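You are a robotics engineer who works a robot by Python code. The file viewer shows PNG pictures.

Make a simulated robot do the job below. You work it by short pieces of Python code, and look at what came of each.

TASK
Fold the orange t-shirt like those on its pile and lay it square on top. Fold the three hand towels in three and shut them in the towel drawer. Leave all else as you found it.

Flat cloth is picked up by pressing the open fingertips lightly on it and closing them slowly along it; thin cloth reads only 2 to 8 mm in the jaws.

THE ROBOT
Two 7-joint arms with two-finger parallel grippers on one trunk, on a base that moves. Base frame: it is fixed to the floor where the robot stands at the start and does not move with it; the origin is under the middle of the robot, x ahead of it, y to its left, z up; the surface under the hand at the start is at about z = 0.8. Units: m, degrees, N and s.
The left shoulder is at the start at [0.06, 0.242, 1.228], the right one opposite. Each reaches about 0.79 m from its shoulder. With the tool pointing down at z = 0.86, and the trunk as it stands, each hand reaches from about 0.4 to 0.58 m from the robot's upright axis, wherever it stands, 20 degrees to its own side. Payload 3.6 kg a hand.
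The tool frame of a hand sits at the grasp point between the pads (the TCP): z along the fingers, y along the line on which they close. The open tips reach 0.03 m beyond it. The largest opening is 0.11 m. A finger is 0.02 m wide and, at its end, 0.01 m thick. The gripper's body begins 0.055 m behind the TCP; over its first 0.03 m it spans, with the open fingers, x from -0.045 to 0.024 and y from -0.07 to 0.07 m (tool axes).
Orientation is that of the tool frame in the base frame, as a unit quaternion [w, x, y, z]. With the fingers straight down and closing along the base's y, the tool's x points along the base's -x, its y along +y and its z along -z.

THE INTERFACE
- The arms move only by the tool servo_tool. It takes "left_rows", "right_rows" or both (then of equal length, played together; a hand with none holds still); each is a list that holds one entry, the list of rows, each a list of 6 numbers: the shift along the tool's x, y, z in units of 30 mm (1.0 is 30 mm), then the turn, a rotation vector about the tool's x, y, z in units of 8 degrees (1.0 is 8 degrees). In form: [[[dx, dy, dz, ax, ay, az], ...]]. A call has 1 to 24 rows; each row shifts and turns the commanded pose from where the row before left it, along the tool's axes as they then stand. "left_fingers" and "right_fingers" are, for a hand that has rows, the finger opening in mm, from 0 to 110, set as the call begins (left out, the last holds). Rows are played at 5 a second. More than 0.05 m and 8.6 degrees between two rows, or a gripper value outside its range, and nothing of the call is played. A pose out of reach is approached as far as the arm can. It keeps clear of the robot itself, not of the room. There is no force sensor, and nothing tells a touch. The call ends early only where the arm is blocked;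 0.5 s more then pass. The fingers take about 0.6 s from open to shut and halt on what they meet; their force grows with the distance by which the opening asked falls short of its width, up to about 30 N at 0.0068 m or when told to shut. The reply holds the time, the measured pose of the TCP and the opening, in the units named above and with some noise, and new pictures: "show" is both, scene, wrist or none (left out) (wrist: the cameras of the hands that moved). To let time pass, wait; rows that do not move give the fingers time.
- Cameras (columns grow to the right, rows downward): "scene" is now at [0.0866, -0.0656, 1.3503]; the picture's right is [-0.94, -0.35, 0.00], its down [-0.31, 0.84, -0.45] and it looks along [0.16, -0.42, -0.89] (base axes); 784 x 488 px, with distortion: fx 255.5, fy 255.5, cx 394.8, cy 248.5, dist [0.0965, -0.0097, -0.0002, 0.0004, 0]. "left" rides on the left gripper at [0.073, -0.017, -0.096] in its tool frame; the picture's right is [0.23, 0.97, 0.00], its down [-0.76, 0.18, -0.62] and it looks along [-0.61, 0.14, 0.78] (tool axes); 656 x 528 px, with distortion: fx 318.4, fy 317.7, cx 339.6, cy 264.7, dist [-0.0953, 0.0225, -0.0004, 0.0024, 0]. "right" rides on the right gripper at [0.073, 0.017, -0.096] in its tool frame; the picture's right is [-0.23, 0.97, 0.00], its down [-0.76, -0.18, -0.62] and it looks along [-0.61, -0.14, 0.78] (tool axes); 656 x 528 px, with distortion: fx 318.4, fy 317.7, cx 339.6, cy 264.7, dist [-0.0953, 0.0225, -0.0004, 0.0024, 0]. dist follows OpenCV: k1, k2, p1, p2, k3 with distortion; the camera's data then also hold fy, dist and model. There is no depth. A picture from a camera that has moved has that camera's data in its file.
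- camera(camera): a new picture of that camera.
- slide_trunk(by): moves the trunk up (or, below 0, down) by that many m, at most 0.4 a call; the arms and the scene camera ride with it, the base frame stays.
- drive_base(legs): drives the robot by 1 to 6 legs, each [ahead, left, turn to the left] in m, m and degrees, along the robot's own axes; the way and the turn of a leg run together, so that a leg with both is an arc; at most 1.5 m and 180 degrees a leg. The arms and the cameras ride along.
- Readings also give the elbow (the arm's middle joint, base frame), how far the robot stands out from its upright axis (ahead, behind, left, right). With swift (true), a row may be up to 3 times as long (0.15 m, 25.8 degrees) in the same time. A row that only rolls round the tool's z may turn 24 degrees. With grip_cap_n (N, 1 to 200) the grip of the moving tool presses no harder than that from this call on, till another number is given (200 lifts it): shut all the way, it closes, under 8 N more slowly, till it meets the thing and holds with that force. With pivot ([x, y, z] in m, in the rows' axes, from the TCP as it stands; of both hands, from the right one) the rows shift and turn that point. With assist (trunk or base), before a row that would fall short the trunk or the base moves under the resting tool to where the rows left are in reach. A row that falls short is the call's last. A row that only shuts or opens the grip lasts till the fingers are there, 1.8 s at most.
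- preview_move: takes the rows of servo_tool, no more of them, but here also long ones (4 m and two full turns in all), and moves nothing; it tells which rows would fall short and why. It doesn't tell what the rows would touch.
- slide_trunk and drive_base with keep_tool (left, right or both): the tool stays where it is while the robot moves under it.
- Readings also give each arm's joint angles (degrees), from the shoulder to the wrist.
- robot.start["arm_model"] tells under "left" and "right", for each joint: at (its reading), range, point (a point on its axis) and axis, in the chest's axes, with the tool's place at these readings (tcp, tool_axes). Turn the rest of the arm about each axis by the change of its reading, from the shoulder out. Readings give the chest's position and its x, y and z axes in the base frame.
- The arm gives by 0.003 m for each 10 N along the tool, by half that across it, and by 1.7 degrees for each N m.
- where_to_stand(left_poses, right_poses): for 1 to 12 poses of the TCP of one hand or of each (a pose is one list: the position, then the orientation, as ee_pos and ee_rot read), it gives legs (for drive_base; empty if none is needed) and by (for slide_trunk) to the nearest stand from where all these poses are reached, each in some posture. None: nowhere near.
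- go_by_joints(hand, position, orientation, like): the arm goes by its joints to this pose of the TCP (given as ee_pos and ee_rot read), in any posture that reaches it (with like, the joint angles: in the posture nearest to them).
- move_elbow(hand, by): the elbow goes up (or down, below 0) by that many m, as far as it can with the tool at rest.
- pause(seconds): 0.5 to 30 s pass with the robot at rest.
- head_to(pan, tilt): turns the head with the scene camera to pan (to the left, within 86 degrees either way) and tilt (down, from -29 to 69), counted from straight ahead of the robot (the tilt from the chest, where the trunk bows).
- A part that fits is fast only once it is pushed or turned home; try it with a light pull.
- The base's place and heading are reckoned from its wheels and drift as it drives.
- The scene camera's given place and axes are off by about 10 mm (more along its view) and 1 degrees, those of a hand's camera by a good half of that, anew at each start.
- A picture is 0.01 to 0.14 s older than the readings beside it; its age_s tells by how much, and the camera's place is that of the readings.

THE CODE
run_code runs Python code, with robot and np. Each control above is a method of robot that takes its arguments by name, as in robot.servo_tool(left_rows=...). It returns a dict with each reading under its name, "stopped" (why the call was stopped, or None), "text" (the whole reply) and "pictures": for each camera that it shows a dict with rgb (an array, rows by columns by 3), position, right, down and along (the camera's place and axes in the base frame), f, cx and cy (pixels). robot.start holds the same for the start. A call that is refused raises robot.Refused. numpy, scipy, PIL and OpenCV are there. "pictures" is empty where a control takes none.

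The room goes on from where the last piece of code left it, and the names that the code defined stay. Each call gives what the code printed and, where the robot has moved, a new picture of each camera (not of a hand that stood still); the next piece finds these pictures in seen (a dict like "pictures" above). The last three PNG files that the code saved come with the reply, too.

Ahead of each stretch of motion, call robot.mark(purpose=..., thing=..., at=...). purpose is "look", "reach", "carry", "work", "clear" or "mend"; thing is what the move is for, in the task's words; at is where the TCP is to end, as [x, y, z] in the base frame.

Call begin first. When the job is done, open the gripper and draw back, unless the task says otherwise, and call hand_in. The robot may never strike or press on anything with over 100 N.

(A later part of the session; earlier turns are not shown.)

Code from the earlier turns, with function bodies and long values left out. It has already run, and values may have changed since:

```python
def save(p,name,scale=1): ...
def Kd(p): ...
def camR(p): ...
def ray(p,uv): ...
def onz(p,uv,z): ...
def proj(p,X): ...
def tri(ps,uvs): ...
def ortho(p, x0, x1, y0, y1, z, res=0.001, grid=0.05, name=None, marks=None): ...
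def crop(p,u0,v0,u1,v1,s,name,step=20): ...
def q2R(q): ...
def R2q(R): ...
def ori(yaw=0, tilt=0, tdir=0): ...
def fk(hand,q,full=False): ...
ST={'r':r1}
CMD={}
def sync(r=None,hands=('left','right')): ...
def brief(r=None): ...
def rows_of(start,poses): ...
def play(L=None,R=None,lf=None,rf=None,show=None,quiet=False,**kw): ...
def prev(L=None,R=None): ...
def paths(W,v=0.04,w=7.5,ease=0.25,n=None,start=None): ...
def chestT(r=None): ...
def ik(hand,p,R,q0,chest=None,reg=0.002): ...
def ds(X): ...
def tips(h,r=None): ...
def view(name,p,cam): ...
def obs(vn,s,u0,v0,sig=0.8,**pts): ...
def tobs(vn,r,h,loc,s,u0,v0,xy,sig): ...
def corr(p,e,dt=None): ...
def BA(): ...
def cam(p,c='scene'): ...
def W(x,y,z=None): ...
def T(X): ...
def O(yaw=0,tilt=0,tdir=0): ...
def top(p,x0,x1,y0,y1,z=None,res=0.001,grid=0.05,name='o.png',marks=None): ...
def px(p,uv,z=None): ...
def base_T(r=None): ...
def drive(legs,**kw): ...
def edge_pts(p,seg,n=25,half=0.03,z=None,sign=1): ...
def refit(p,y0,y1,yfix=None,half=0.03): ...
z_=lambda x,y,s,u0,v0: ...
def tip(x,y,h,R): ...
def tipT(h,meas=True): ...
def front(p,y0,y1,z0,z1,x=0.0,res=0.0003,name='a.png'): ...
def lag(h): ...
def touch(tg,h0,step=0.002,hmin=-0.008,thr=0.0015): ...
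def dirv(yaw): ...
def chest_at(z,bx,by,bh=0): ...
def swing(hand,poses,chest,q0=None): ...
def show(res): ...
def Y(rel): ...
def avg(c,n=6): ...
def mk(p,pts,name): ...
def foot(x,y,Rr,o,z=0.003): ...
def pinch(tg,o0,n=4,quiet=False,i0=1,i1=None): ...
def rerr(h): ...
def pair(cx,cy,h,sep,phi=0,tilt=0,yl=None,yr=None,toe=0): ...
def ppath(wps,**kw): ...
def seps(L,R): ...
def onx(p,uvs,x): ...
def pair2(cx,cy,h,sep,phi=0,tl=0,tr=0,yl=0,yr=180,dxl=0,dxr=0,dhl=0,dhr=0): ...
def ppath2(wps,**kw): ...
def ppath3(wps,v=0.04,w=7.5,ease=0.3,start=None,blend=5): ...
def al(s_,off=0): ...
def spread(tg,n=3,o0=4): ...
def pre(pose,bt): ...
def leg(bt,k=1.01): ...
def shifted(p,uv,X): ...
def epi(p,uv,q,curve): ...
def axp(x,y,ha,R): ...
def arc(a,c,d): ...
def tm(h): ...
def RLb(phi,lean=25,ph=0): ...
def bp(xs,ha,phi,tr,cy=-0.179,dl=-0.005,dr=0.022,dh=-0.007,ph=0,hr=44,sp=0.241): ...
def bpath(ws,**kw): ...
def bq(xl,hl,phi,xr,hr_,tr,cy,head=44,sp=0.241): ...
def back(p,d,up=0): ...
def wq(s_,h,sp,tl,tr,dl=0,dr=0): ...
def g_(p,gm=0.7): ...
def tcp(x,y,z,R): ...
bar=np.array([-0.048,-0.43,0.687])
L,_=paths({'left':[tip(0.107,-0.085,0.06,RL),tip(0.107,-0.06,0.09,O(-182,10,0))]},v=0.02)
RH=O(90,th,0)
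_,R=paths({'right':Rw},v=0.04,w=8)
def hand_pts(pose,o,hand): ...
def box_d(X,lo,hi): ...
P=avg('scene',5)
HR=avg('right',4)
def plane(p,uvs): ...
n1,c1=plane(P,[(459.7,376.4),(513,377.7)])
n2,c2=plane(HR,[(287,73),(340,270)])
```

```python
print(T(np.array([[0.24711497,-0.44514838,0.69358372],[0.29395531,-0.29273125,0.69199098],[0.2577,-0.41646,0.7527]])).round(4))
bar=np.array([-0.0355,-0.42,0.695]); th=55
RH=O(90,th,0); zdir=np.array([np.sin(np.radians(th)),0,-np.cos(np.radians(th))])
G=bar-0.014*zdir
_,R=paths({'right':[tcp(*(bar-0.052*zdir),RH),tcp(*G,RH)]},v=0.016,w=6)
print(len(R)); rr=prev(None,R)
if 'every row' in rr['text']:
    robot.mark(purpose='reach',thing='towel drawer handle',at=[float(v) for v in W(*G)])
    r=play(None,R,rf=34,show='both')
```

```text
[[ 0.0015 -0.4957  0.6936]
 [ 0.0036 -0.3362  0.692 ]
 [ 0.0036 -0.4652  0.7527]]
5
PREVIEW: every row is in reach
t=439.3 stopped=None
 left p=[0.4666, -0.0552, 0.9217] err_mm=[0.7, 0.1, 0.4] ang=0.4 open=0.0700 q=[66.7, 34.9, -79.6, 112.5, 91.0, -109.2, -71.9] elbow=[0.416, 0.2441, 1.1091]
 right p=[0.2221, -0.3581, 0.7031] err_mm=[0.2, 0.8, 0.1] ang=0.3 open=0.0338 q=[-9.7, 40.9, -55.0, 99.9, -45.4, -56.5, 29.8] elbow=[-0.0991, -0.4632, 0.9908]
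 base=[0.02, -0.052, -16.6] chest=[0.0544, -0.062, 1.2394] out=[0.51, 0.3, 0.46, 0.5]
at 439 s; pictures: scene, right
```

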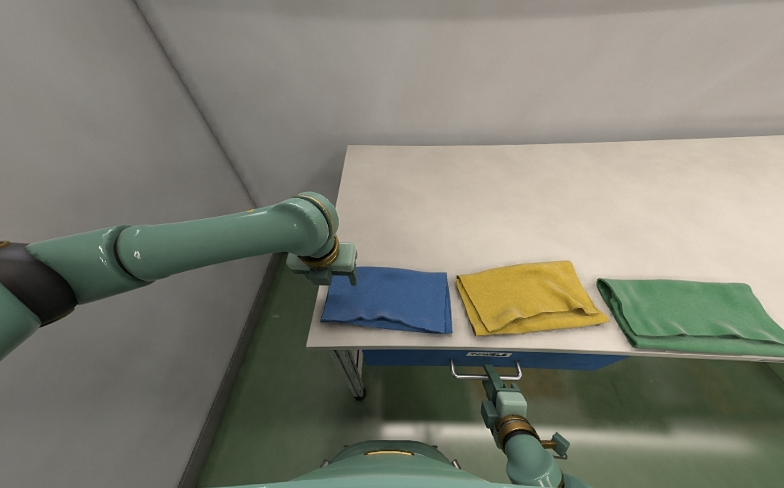

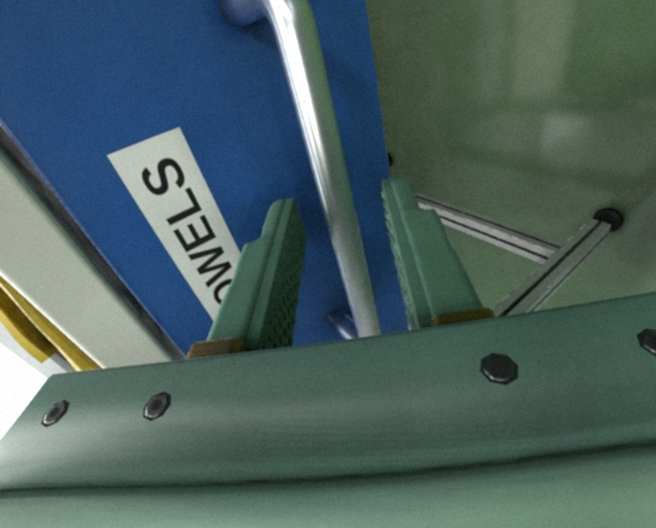

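```python
H2=avg('right',4)
for nm,a,b in [('labTR',(158.5,144),(107,155)),('labBR',(204.5,126),(180,127)),('lroot',(318,275),(338,320))]:
    X,e=tri([HR,H2],[a,b]); print(nm,T(X).round(4),np.round(e,4))
im=np.ascontiguousarray(H2['rgb'].copy())
mk(H2,[W(-0.0355,y,0.695) for y in np.arange(-0.49,-0.34,0.01)],'a.png')
# bar width in the picture
for v in (60,100,150): 
    row=H2['rgb'][v].astype(int); m=(row[:,2]-row[:,0]<25)&(np.arange(656)>250)&(np.arange(656)<360); u=np.where(m)[0]; print(v,u.min(),u.max())
```

```text
labTR [ 0.0095 -0.4649  0.7522] [0.0001 0.0001]
labBR [ 0.0146 -0.4641  0.7252] [0.0001 0.0001]
lroot [ 0.0043 -0.3376  0.6923] [0.0007 0.0007]
60 285 323
100 296 331
150 309 341
at 439 s; pictures: a.png
```

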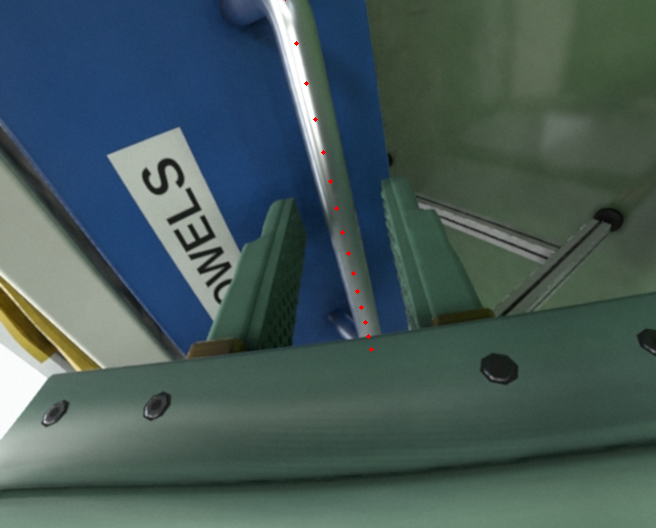

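```python
G=bar-0.010*zdir
robot.mark(purpose='work',thing='towel drawer (pull open by its handle)',at=[float(v) for v in W(G[0]-0.27,G[1],G[2])])
r=play(None,[tcp(*G,RH)]*3,rf=0,show='wrist')
print(r['right_opening'])
```

```text
t=440.0 stopped=None
 left p=[0.4663, -0.055, 0.9218] err_mm=[0.4, 0.3, 0.5] ang=0.4 open=0.0700 q=[66.6, 34.9, -79.6, 112.5, 91.0, -109.1, -72.0] elbow=[0.416, 0.2441, 1.1091]
 right p=[0.2235, -0.3597, 0.7021] err_mm=[-1.5, 0.1, 1.4] ang=0.3 open=0.0117 q=[-9.4, 40.8, -55.0, 99.4, -45.5, -56.3, 29.8] elbow=[-0.098, -0.4629, 0.9911]
 base=[0.02, -0.052, -16.6] chest=[0.0539, -0.0616, 1.2393] out=[0.51, 0.3, 0.46, 0.5]
0.0117
at 440 s; pictures: scene, right
```

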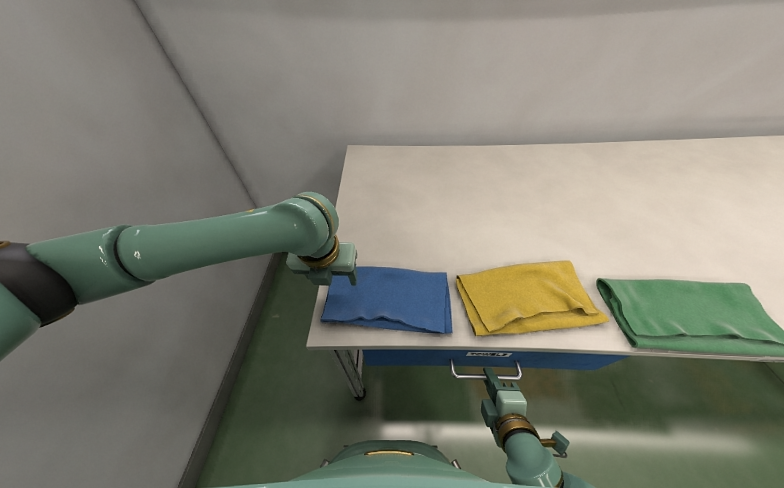

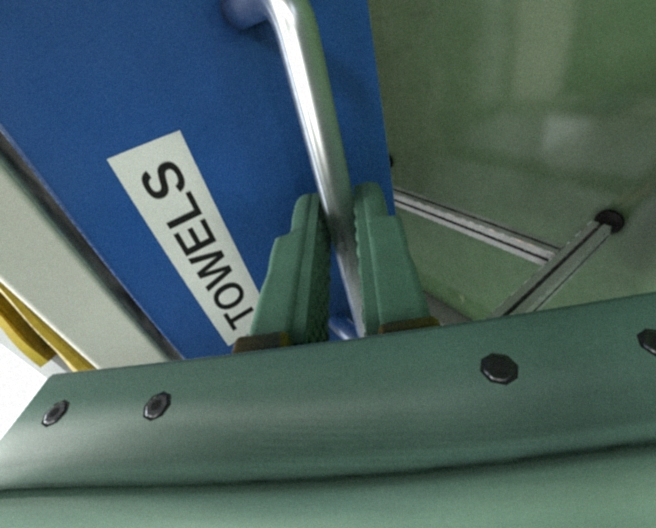

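```python
G1=G+np.array([-0.05,0,0.0015])
_,R=paths({'right':[tcp(*G1,RH)]},v=0.012)
rr=prev(None,R)
if 'every row' in rr['text']:
    r=play(None,R,show='both')
```

```text
PREVIEW: every row is in reach
t=441.7 stopped=None
 left p=[0.4666, -0.0553, 0.9217] err_mm=[0.7, 0.0, 0.4] ang=0.4 open=0.0700 q=[66.8, 34.9, -79.6, 112.7, 91.2, -109.3, -71.8] elbow=[0.417, 0.244, 1.1081]
 right p=[0.1779, -0.3464, 0.7018] err_mm=[0.8, -0.7, -0.4] ang=0.5 open=0.0118 q=[-15.0, 42.1, -56.5, 101.1, -51.1, -60.5, 35.9] elbow=[-0.121, -0.4611, 0.9989]
 base=[0.02, -0.052, -16.6] chest=[0.0548, -0.0623, 1.2382] out=[0.51, 0.3, 0.46, 0.51]
at 442 s; pictures: scene, right
```

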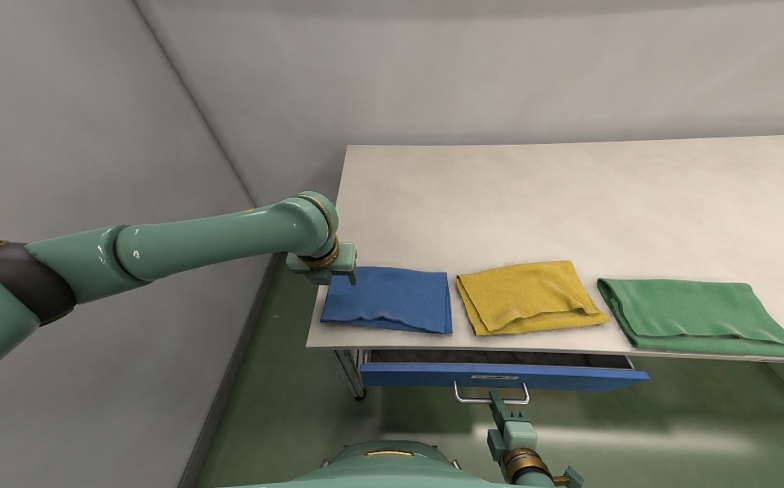

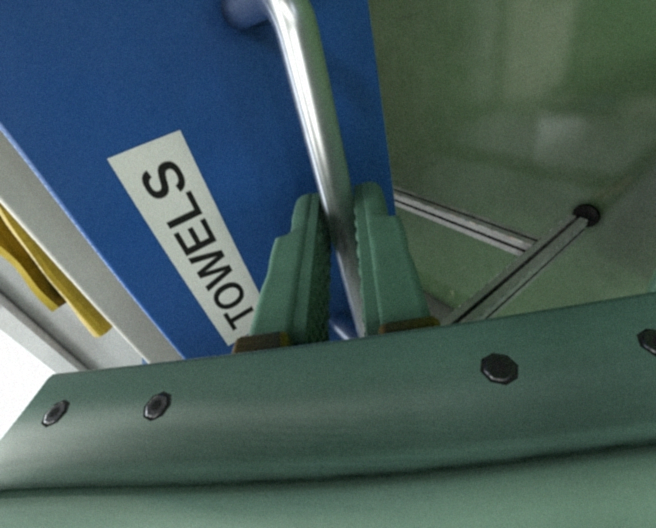

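```python
r=drive([[-0.208,-0.001,0]])
print(r['text'][:400])
print(r['right_opening'],T(np.array(r['right_ee_pos'])))
```

```text
t=443.3 stopped=None
 left p=[0.2717, 0.0025, 0.9213] err_mm=[0.0, 0.0, 0.0] ang=0.0 open=0.0700 q=[66.8, 34.9, -79.6, 112.7, 91.2, -109.3, -71.8] elbow=[0.2221, 0.302, 1.1081]
 right p=[-0.0194, -0.2887, 0.7018] err_mm=[0.0, 0.0, 0.0] ang=0.0 open=0.0118 q=[-15.3, 42.3, -56.6, 101.3, -51.1, -60.7, 36.0] elbow=[-0.318, -0.404, 1.0]
 base=[-0.1769, 0.0071, -16.8] chest=[-0.1398, -0.005, 1.2382] out=[0.51, 0.32, 0.46, 0.51]
base in table frame [-0.5326 -0.181  -0.4549]
time: 443.3
left_ee_pos: [0.2717, 0.0025, 0.9213]
left_ee_rot: [0.013, 0.984, -0.159, 0.084]
left_opening: 0.07
left_joint angles: [66.8, 34.9, -79.6, 112.7, 91.2, -109.3, -71.8]
left_elbow: [0.2221, 0.302, 1.1081]
right_ee_pos: [-0.0194, -0.2887, 0.7018]
right_ee_rot: [0.274, -0.531, 0.71, -0.373]
right_opening: 0.0118
right_joint angles: [-15.3, 42.3, -56.6, 101.3, -51.1, -60.7, 36.0]
right_elbo
0.0118 [-0.29825794 -0.42054838  0.7018    ]
at 443 s; pictures: scene, right, left
```

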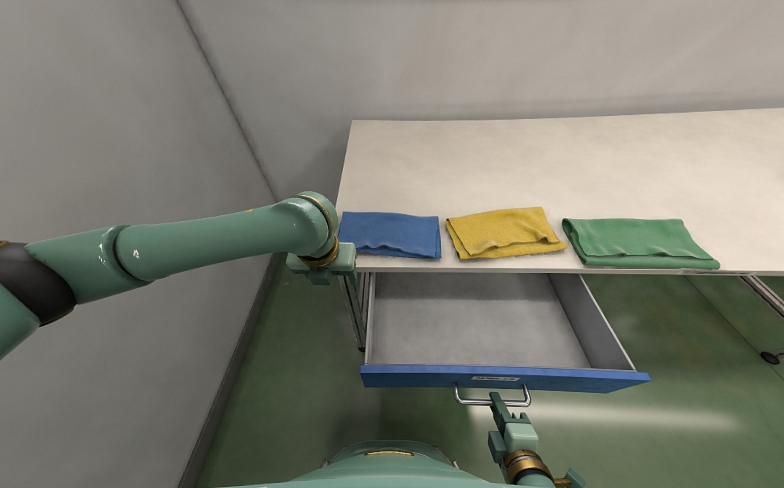

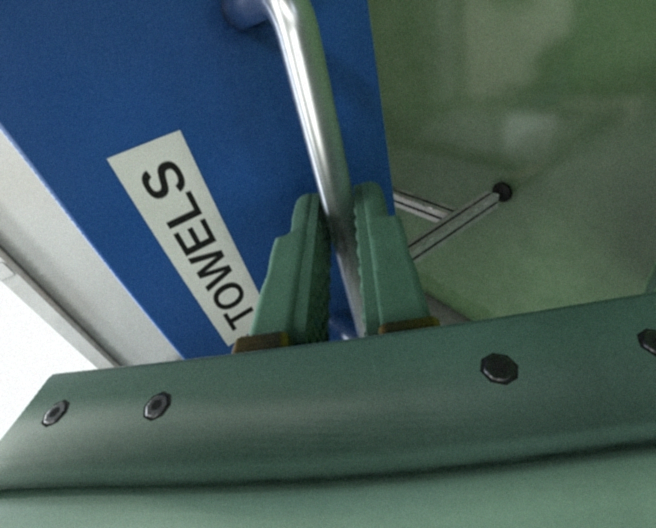

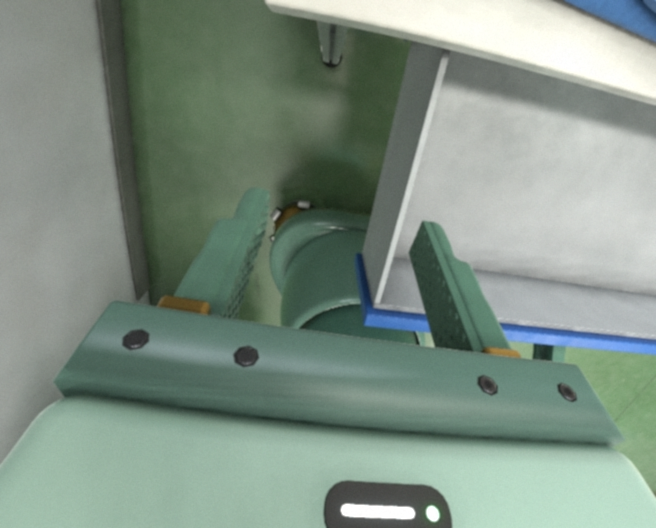

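```python
P=avg('scene',6); HL=avg('left',4)
refit(P,-0.12,-0.9,half=0.015)
crop(P,335,195,665,410,3.5 if False else 3,'a.png'); save(HL,'b.png',1.5)
```

```text
Traceback (most recent call last):
  File "code208", line 3, in <module>
    refit(P,-0.12,-0.9,half=0.015)
    ~~~~~^^^^^^^^^^^^^^^^^^^^^^^^^
  File "code19", line 22, in refit
    k=np.polyfit(e[:,1],e[:,0],1); rs=e[:,0]-np.polyval(k,e[:,1]); keep=np.abs(rs)<max(0.0015,2*rs.std()); e=e[keep]
                 ~^^^^^
IndexError: too many indices for array: array is 1-dimensional, but 2 were indexed
at 443 s; pictures: none, as the robot has not moved
```

```python
crop(P,335,195,665,410,3,'a.png'); save(HL,'b.png',1.5)
top(P,-0.06,0.26,-1.05,0.05,z=0.8,res=0.001,name='c.png')
```

```text
at 443 s; pictures: a.png, b.png, c.png
```

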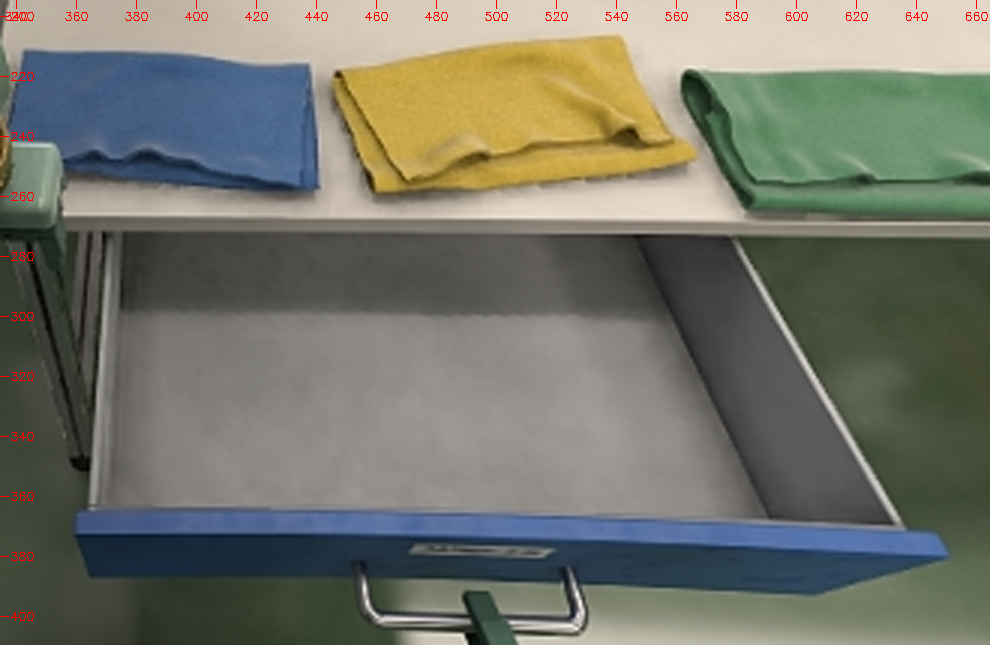

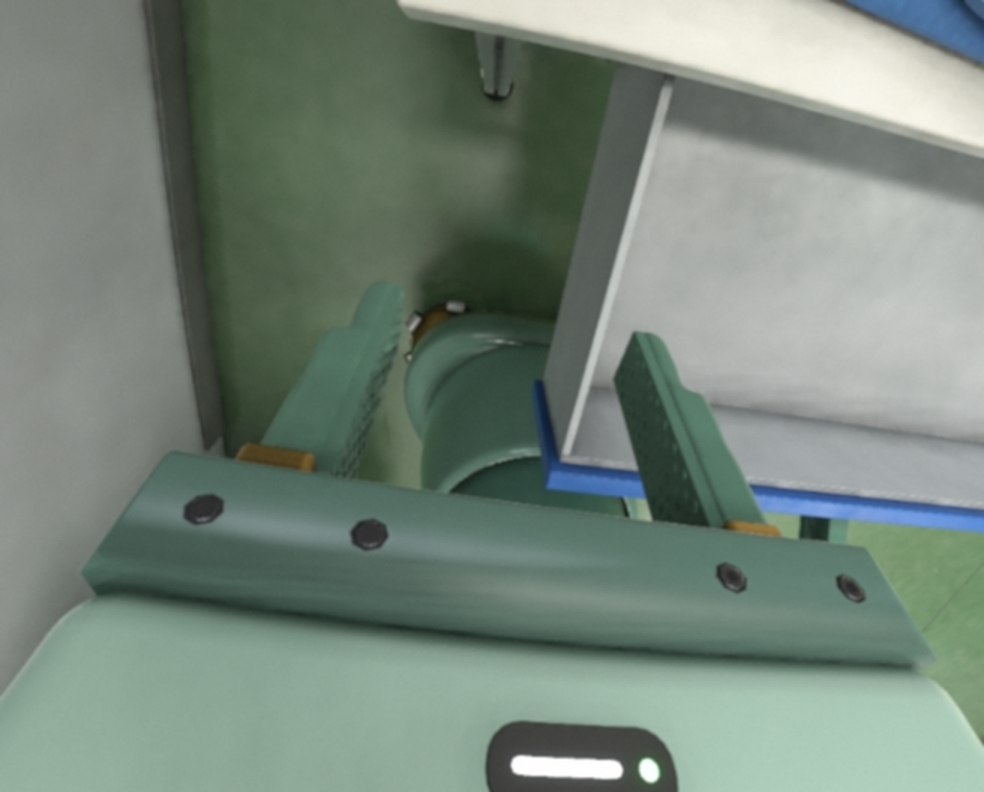

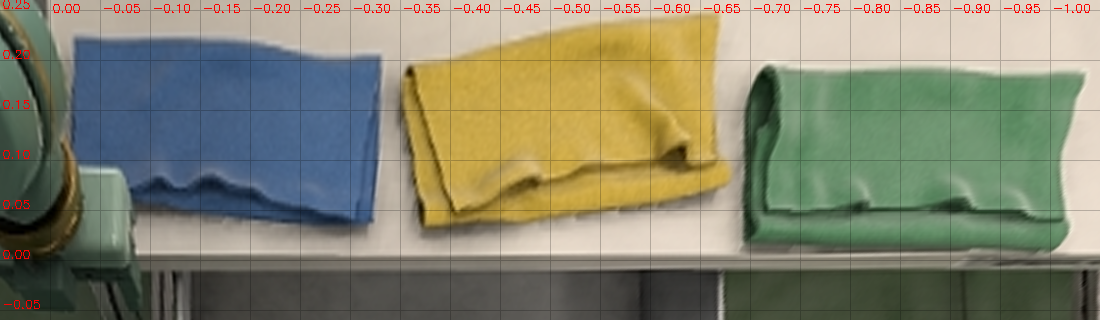

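```python
refit(P,-0.10,-0.66,half=0.022)
s=lambda u,v:(335+(u+0.5)/3-0.5,195+(v+0.5)/3-0.5)
hl=lambda u,v:((u+0.5)/1.5-0.5,(v+0.5)/1.5-0.5)
for nm,a,b in [('blue top-left front',s(77,531),hl(548,484)),('side/front top-left',s(94,509),hl(565,457))]:
    X,e=tri([P,HL],[a,b]); print(nm,T(X).round(4),np.round(e,4))
for z in (0.755,0.765,0.77):
    print('z',z,'right wall top',px(P,[s(733,238),s(895,524)],z)[:,:2].tolist(),'left wall top',px(P,[s(108,235),s(94,505)],z)[:,:2].tolist(),'front',px(P,[s(80,513),s(935,535),s(77,532),s(947,558)],z)[:,:2].tolist())
for z in (0.62,0.63,0.64,0.65):
    print('z',z,'right floor line',px(P,[s(637,236),s(768,517)],z)[:,:2].tolist(),'left floor line',px(P,[s(123,236),s(107,505)],z)[:,:2].tolist(),'front floor line',px(HL,[hl(595,386),hl(720,405),hl(980,441)],z)[:,:2].tolist())
print('table corner',px(HL,[hl(400,3)],0.8))
print(T(np.array(ST['r']['right_ee_pos'])))
```

```text
edge n 25 x at mid 0.0055 angle 0.03 rms 0.0005
base in table frame [-0.5382 -0.1813 -0.4297]
blue top-left front [-0.2523 -0.1169  0.7677] [0.0004 0.0004]
side/front top-left [-0.2351 -0.1268  0.7567] [0.0007 0.0007]
z 0.755 right wall top [[0.0119, -0.7083], [-0.2302, -0.7057]] left wall top [[0.0089, -0.1233], [-0.2317, -0.1271]] front [[-0.2371, -0.1171], [-0.2361, -0.728], [-0.2498, -0.116], [-0.2504, -0.7266]]
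z 0.765 right wall top [[0.0054, -0.6999], [-0.2328, -0.6973]] left wall top [[0.0024, -0.1243], [-0.2343, -0.128]] front [[-0.2396, -0.1181], [-0.2387, -0.7193], [-0.2521, -0.1171], [-0.2528, -0.7179]]
z 0.77 right wall top [[0.0021, -0.6957], [-0.2342, -0.6931]] left wall top [[-0.0009, -0.1248], [-0.2357, -0.1285]] front [[-0.2409, -0.1187], [-0.2399, -0.7149], [-0.2533, -0.1176], [-0.2539, -0.7135]]
z 0.62 right floor line [[0.1015, -0.7192], [-0.1933, -0.7161]] left floor line [[0.0955, -0.1277], [-0.196, -0.1266]] front floor line [[-0.2421, -0.1777], [-0.242, -0.3122], [-0.2367, -0.6542]]
z 0.63 right floor line [[0.0949, -0.7122], [-0.196, -0.7091]] left floor line [[0.089, -0.1285], [-0.1987, -0.1274]] front floor line [[-0.2373, -0.1743], [-0.2372, -0.3055], [-0.232, -0.6392]]
z 0.64 right floor line [[0.0884, -0.7051], [-0.1986, -0.7021]] left floor line [[0.0825, -0.1292], [-0.2013, -0.1281]] front floor line [[-0.2325, -0.171], [-0.2325, -0.2989], [-0.2274, -0.6242]]
z 0.65 right floor line [[0.0818, -0.698], [-0.2013, -0.695]] left floor line [[0.076, -0.13], [-0.204, -0.1289]] front floor line [[-0.2277, -0.1676], [-0.2277, -0.2923], [-0.2227, -0.6092]]
table corner [[-0.0039  0.0023  0.8   ]]
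[-0.30371182 -0.42068186  0.7018    ]
at 443 s; pictures: none, as the robot has not moved
```

```python
OPEN=0.26
def room_d(X,OPEN=OPEN):
    return dict(table=box_d(X,(0.0,-3,0.772),(0.8,0,0.8)).min(),
                front=box_d(X,(0.008-OPEN,-0.72,0.62),(0.026-OPEN,-0.116,0.769)).min(),
                sideL=box_d(X,(0.026-OPEN,-0.132,0.62),(0.2,-0.122,0.758)).min(),
                sideR=box_d(X,(0.026-OPEN,-0.713,0.62),(0.2,-0.703,0.758)).min(),
                bar=box_d(X,(-0.042-OPEN,-0.50,0.689),(-0.029-OPEN,-0.335,0.701)).min())
def clear(path,o,hand,OPEN=OPEN):
    d=[room_d(hand_pts(p,o,hand),OPEN) for p in path]
    print(hand,{k:(round(min(x[k] for x in d),3),int(np.argmin([x[k] for x in d]))) for k in d[0]})
g0=T(CMD['right'][0]); RH=CMD['right'][1]
bl=[0.114,-0.170,0.125,0.208,-4,10,10,-180,180]
eL,eR=pair2(*bl)
Rw=[tcp(*(g0-0.042*zdir),RH),tcp(-0.322,-0.42,0.80,O(103,32,0)),tcp(-0.23,-0.395,0.865,O(135,14,0)),tcp(-0.04,-0.32,0.94,O(168,10,0)),eR]
_,R=paths({'right':Rw},v=0.04,w=8)
L,_=paths({'left':[eL]},n=9,ease=0.8); L=[CMD['left']]*(len(R)-9)+L
print(len(R)); prev(L,R); clear(R,0.034,'right'); clear(L,0.07,'left')
```

```text
22
PREVIEW: every row is in reach
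right {'table': (np.float64(0.115), 17), 'front': (np.float64(0.036), 4), 'sideL': (np.float64(0.202), 21), 'sideR': (np.float64(0.24), 0), 'bar': (np.float64(0.012), 0)}
left {'table': (np.float64(0.106), 16), 'front': (np.float64(0.172), 0), 'sideL': (np.float64(0.133), 0), 'sideR': (np.float64(0.613), 0), 'bar': (np.float64(0.347), 0)}
at 443 s; pictures: scene
```

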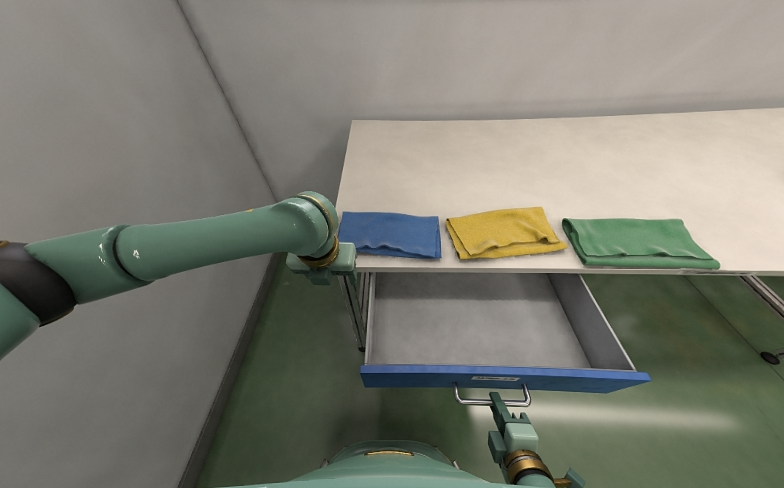

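```python
robot.mark(purpose='clear',thing='towel drawer handle',at=[float(v) for v in Rw[0][0]])
r=play(None,[CMD['right']],rf=34,quiet=True); print(r['right_opening'])
robot.mark(purpose='reach',thing='blue hand towel',at=[float(v) for v in pair2(0.114,-0.170,0.014,0.208,-4,10,10,-180,180)[1][0]])
r=play(L,R,lf=52,show='both')
P=avg('scene',5)
```

```text
0.0338
t=448.9 stopped=None
 left p=[0.484, -0.0661, 0.9569] err_mm=[0.7, 0.5, 0.6] ang=0.2 open=0.0520 q=[79.6, 6.3, -68.3, 40.7, 89.6, -97.3, -122.6] elbow=[0.2401, 0.1418, 1.1568]
 right p=[0.4106, -0.2605, 0.9576] err_mm=[-0.3, 1.1, 1.3] ang=0.3 open=0.0338 q=[72.8, 0.7, -50.7, 44.5, 74.9, -108.3, -109.5] elbow=[0.0968, -0.308, 1.1302]
 base=[-0.1764, 0.007, -16.8] chest=[-0.1397, -0.0049, 1.2378] out=[0.73, 0.32, 0.32, 0.31]
at 449 s; pictures: scene, right, left
```

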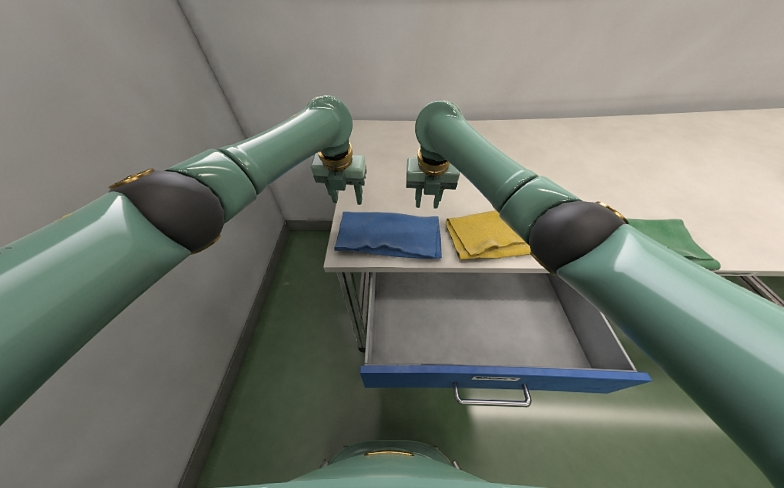

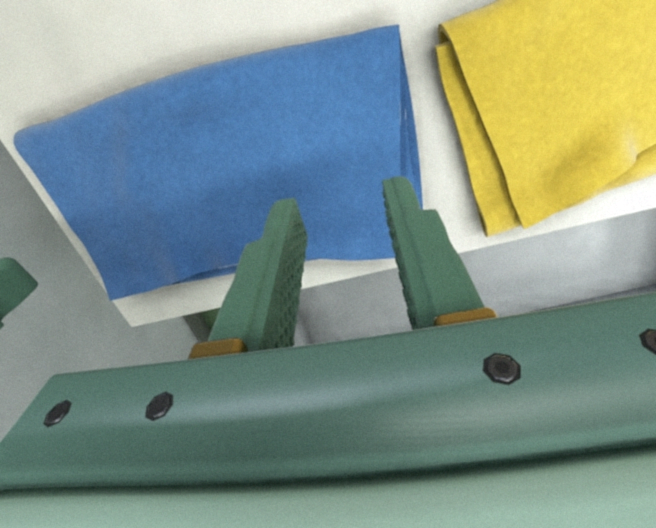

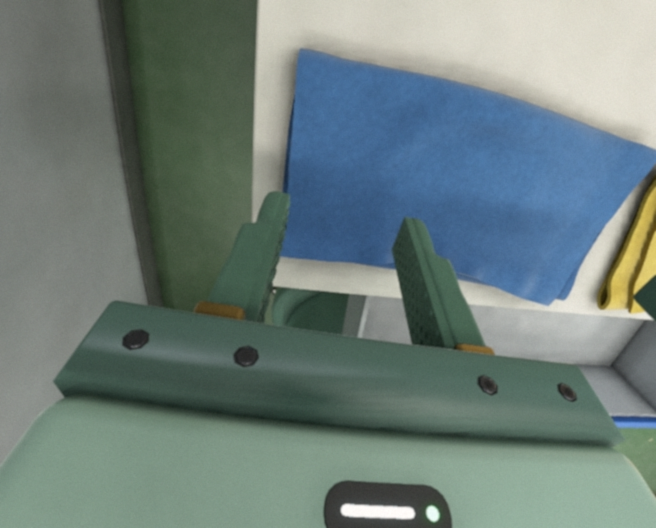

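```python
HL=avg('left',3); HR=avg('right',3)
top(HL,-0.02,0.26,-0.36,0.04,z=0.817,res=0.0005,grid=0.02,name='a.png')
top(HR,-0.02,0.26,-0.40,0.0,z=0.817,res=0.0005,grid=0.02,name='b.png')
crop(P,310,195,470,290,6,'c.png',10)
```

```text
at 449 s; pictures: a.png, b.png, c.png
```

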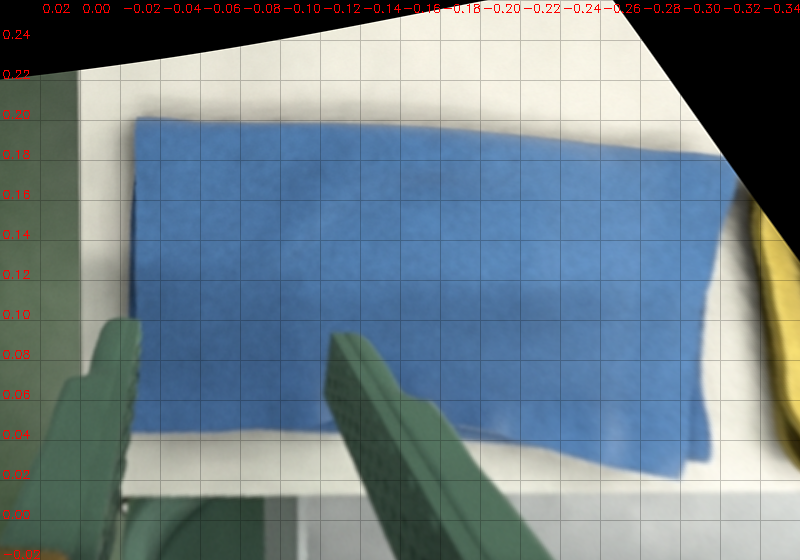

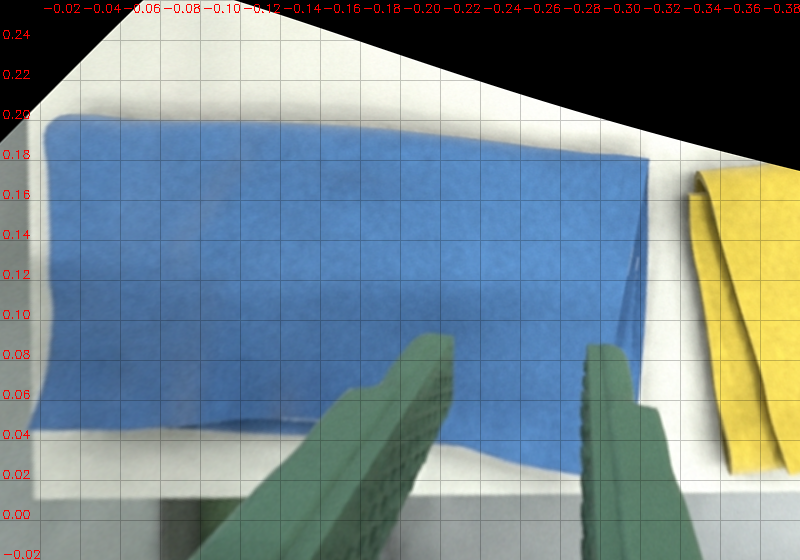

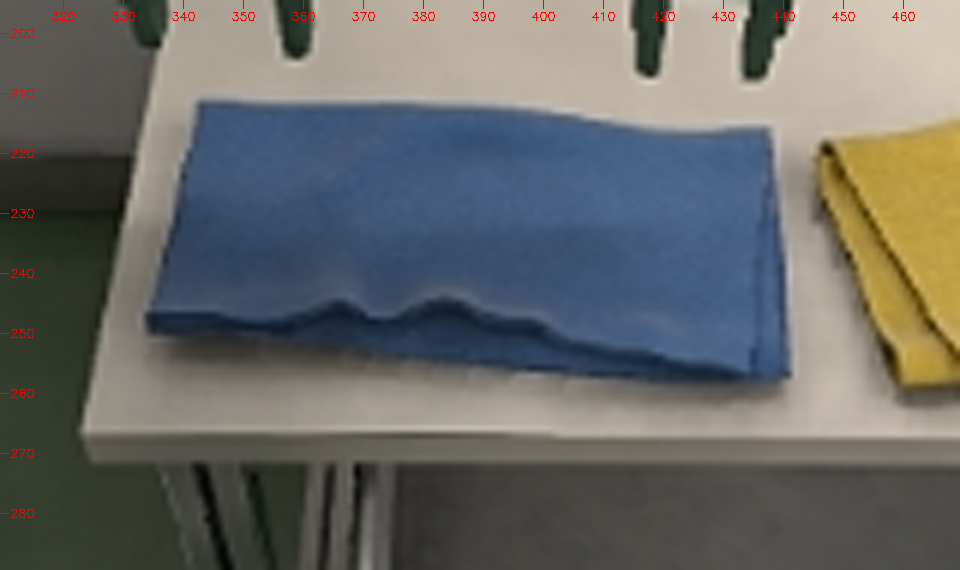

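```python
r=robot.slide_trunk(by=-0.07); ST['r']=r; sync(r); brief(r)
print(tipT('left'),tipT('right'),r['trunk travel left (down, up)'])
```

```text
t=450.4 stopped=None
 left p=[0.4831, -0.066, 0.8886] err_mm=[0.0, 0.0, 0.0] ang=0.0 open=0.0520 q=[73.5, 7.2, -49.9, 53.4, 78.6, -111.2, -115.3] elbow=[0.2502, 0.15, 1.046]
 right p=[0.411, -0.2603, 0.8878] err_mm=[0.0, 0.0, 0.0] ang=0.0 open=0.0338 q=[69.4, 1.2, -41.8, 55.4, 71.1, -118.4, -103.7] elbow=[0.103, -0.3159, 1.028]
 base=[-0.1765, 0.007, -16.8] chest=[-0.1203, -0.0104, 1.1685] out=[0.73, 0.32, 0.34, 0.31]
[ 0.1208 -0.0657  0.0573] [ 0.1064 -0.2725  0.0565] [-0.282, 0.482]
at 450 s; pictures: scene, right, left
```

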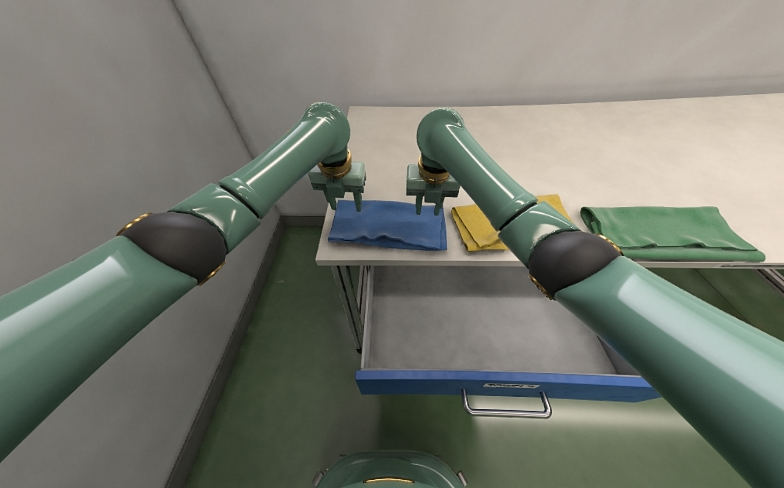

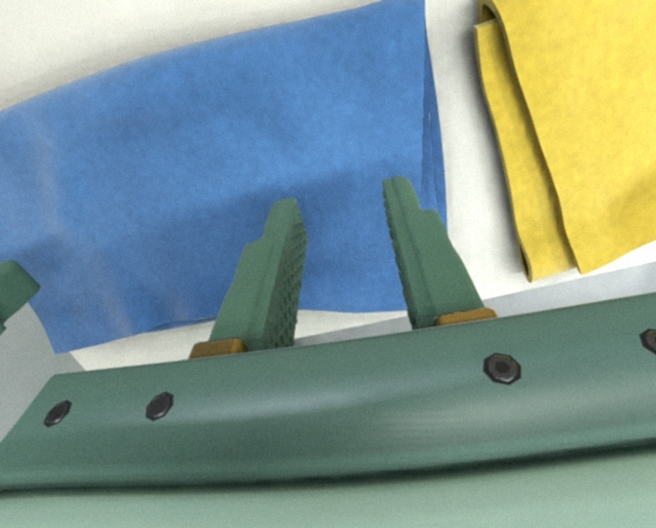

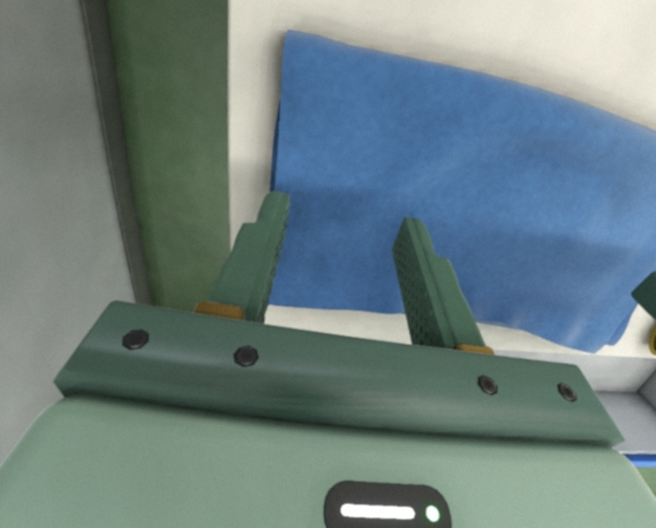

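```python
gl,gr=(0.123,-0.068),(0.109,-0.271)
RL,RR=O(-184,10,-4),O(176,10,-4)
L,R=paths({'left':[tip(*gl,0.035,RL),tip(*gl,0.0135,RL)],'right':[tip(*gr,0.035,RR),tip(*gr,0.0135,RR)]},v=0.015,ease=0.6)
rr=prev(L,R)
if 'every row' in rr['text']:
    r=play(L+L[-1:],R+R[-1:],lf=52,rf=52,show='both'); print(tipT('left'),tipT('right'),lag('left'),lag('right'))
```

```text
PREVIEW: every row is in reach
t=451.9 stopped=None
 left p=[0.4853, -0.0692, 0.8448] err_mm=[0.8, -0.4, 0.0] ang=0.4 open=0.0520 q=[71.3, 5.5, -51.6, 47.7, 73.0, -101.7, -121.2] elbow=[0.2422, 0.141, 1.0342]
 right p=[0.4142, -0.2606, 0.8445] err_mm=[0.3, -1.0, -0.3] ang=0.3 open=0.0518 q=[67.7, 0.5, -44.3, 50.1, 65.5, -108.0, -109.7] elbow=[0.1, -0.3099, 1.0189]
 base=[-0.1764, 0.007, -16.8] chest=[-0.1197, -0.0105, 1.1684] out=[0.73, 0.32, 0.33, 0.31]
[ 0.1241 -0.0682  0.0135] [ 0.1097 -0.2719  0.0132] 1.9285632964494148e-05 -0.0002807143670354728
at 452 s; pictures: scene, right, left
```

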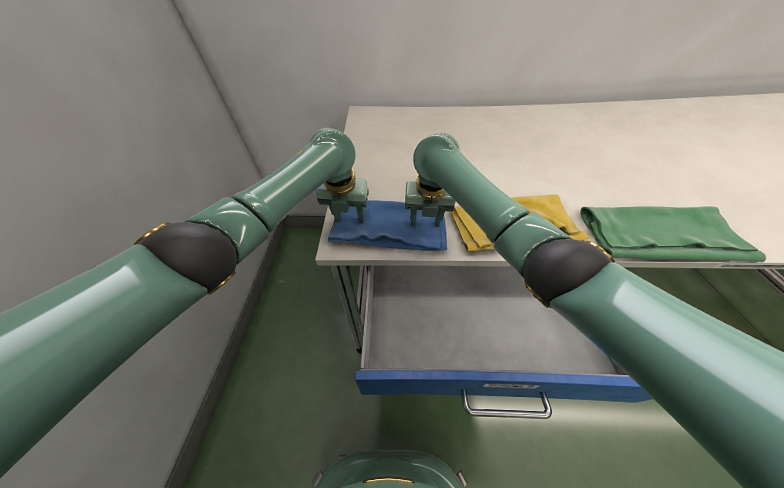

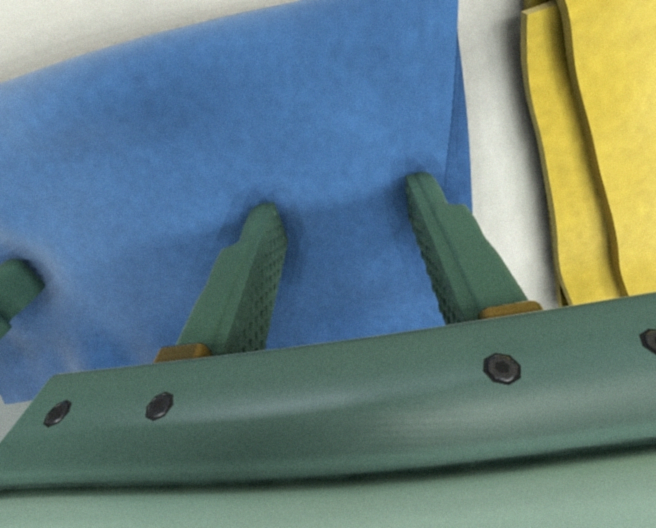

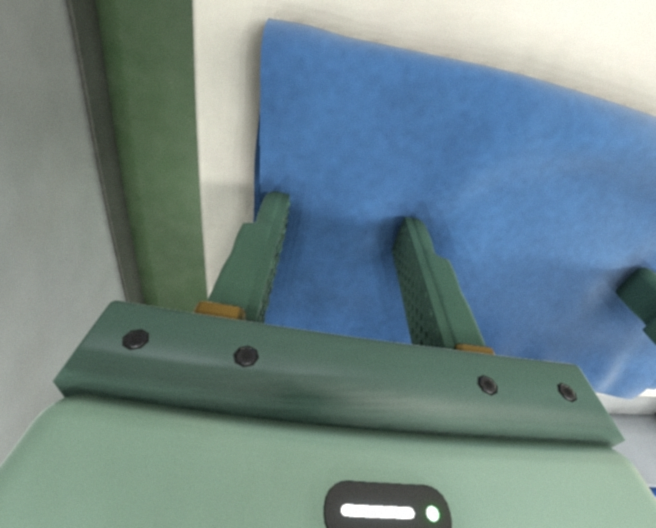

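```python
hh=touch({'left':(*gl,RL),'right':(*gr,RR)},0.0135,step=0.003,hmin=0.003,thr=0.002)
print(hh)
```

```text
left cmd h 0.0105 meas [ 0.1245 -0.0684  0.0125] lag 0.0020 t 452.6
right cmd h 0.0105 meas [ 0.1095 -0.2716  0.0119] lag 0.0014 t 452.6
right cmd h 0.0075 meas [ 0.1097 -0.2718  0.0107] lag 0.0032 t 453.0
{'left': 0.010499999999999999, 'right': 0.007499999999999999}
at 453 s; pictures: scene
```

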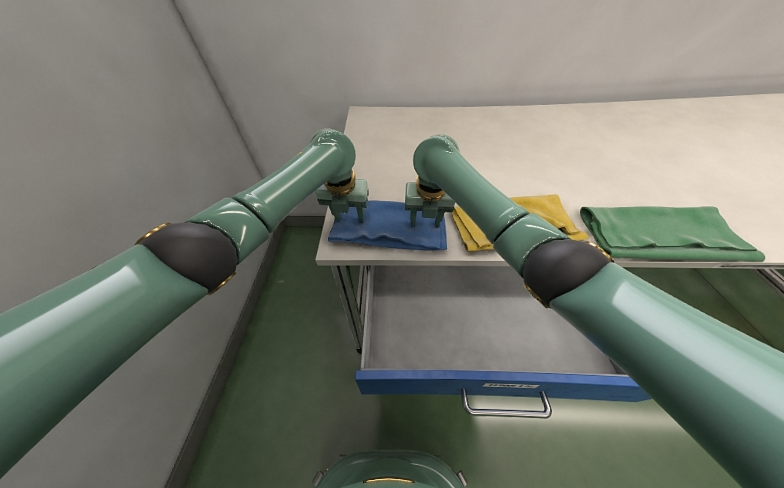

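```python
robot.mark(purpose='carry',thing='blue hand towel',at=[float(v) for v in W(-0.125,-0.50,0.68)])
u=np.array([0.0698,0.9976]); sft=0.024
TG={'left':(*gl,0.0088,RL,*(-u*sft)),'right':(*gr,0.0075,RR,*(u*sft))}
r=pinch(TG,52,n=5,i1=3)
P=avg('scene',4); crop(P,305,180,465,275,6,'c.png',10)
```

```text
t 454.4 {'left': (0.0442, 0.0033), 'right': (0.0415, 0.0033)}
t 455.8 {'left': (0.0308, 0.003), 'right': (0.0311, 0.0034)}
t 456.4 {'left': (0.0217, 0.0033), 'right': (0.0201, 0.0033)}
at 456 s; pictures: scene, right, left, c.png
```

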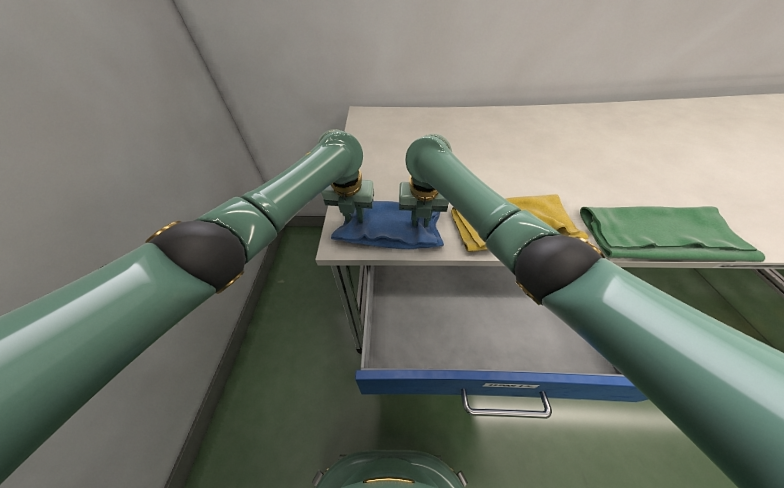

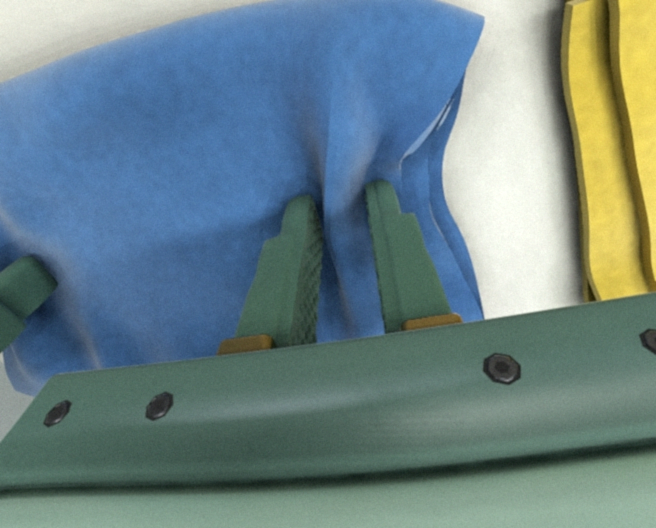

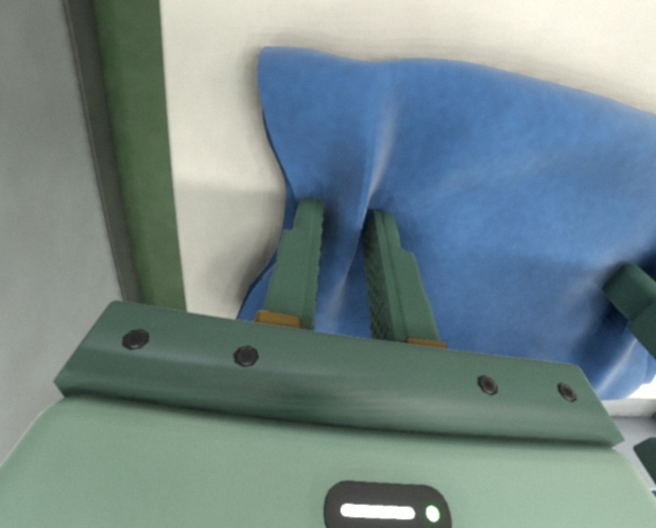

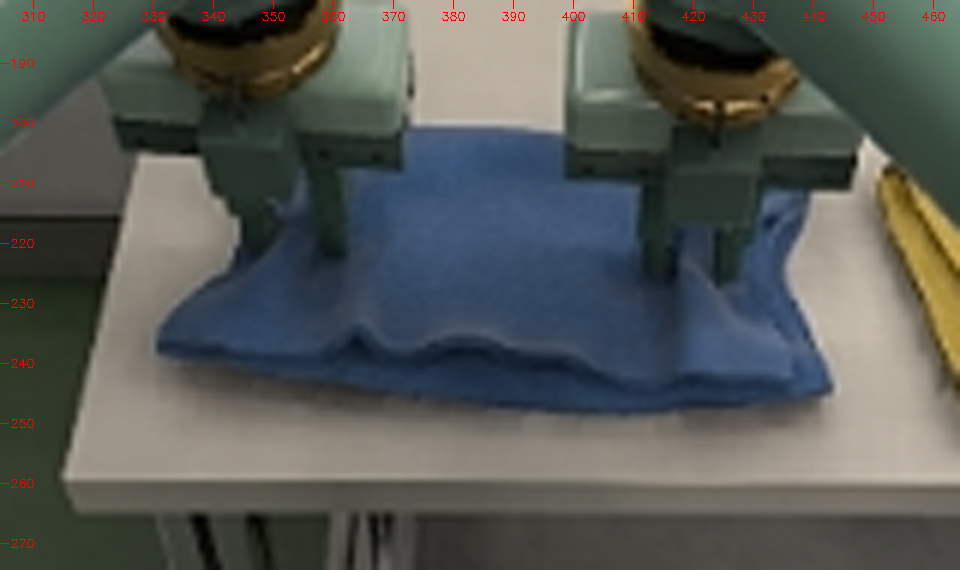

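```python
sft=0.0205
TG={'left':(*gl,0.0088,RL,*(-u*sft)),'right':(*gr,0.0075,RR,*(u*sft))}
r=pinch(TG,52,n=5,i0=4)
print(tipT('left'),tipT('right'))
```

```text
t 457.4 {'left': (0.0129, 0.003), 'right': (0.0126, 0.0034)}
t 458.4 {'left': (0.0091, 0.0035), 'right': (0.0083, 0.0032)}
[ 0.1226 -0.0879  0.0123] [ 0.1109 -0.2516  0.0107]
at 458 s; pictures: scene, right, left
```

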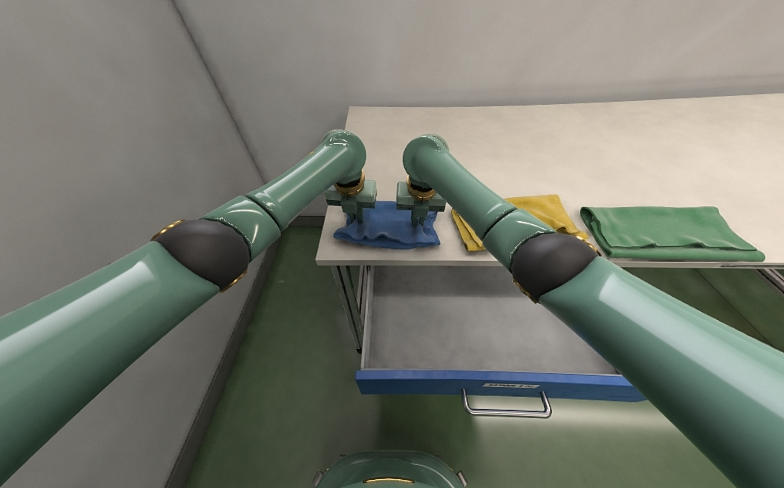

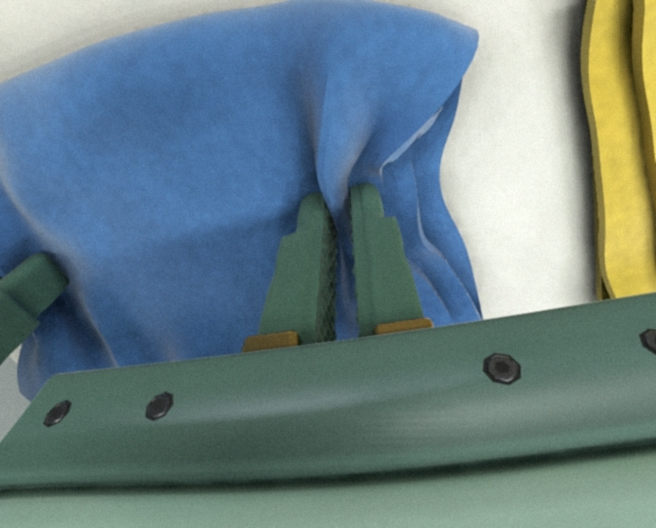

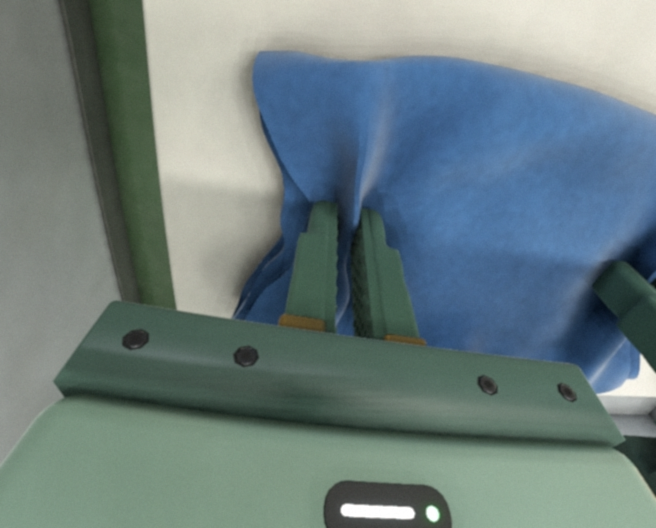

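```python
c0=[0.116,-0.1695]; sp=0.163
w0=[*c0,0.008,sp,-4,10,10,-180,180]; w1=[0.112,-0.1695,0.06,sp,-4,10,10,-180,180]
L,R=ppath3([w0,w1],v=0.015,ease=0.6)
rr=prev(L,R)
if 'every row' in rr['text']:
    r=play(L,R,show='both')
    P=avg('scene',4); crop(P,305,170,465,275,6,'c.png',10)
```

```text
PREVIEW: every row is in reach
t=460.5 stopped=None
 left p=[0.4734, -0.0875, 0.8899] err_mm=[-0.3, -0.8, -1.4] ang=0.2 open=0.0086 q=[73.6, 4.4, -49.8, 52.9, 77.5, -112.0, -113.1] elbow=[0.2461, 0.135, 1.0461]
 right p=[0.4162, -0.2402, 0.8899] err_mm=[-0.8, -0.7, -1.4] ang=0.3 open=0.0080 q=[70.0, -1.4, -42.0, 53.9, 69.8, -118.0, -102.8] elbow=[0.1081, -0.302, 1.031]
 base=[-0.1764, 0.007, -16.8] chest=[-0.1193, -0.0107, 1.1683] out=[0.73, 0.32, 0.32, 0.31]
at 461 s; pictures: scene, right, left, c.png
```

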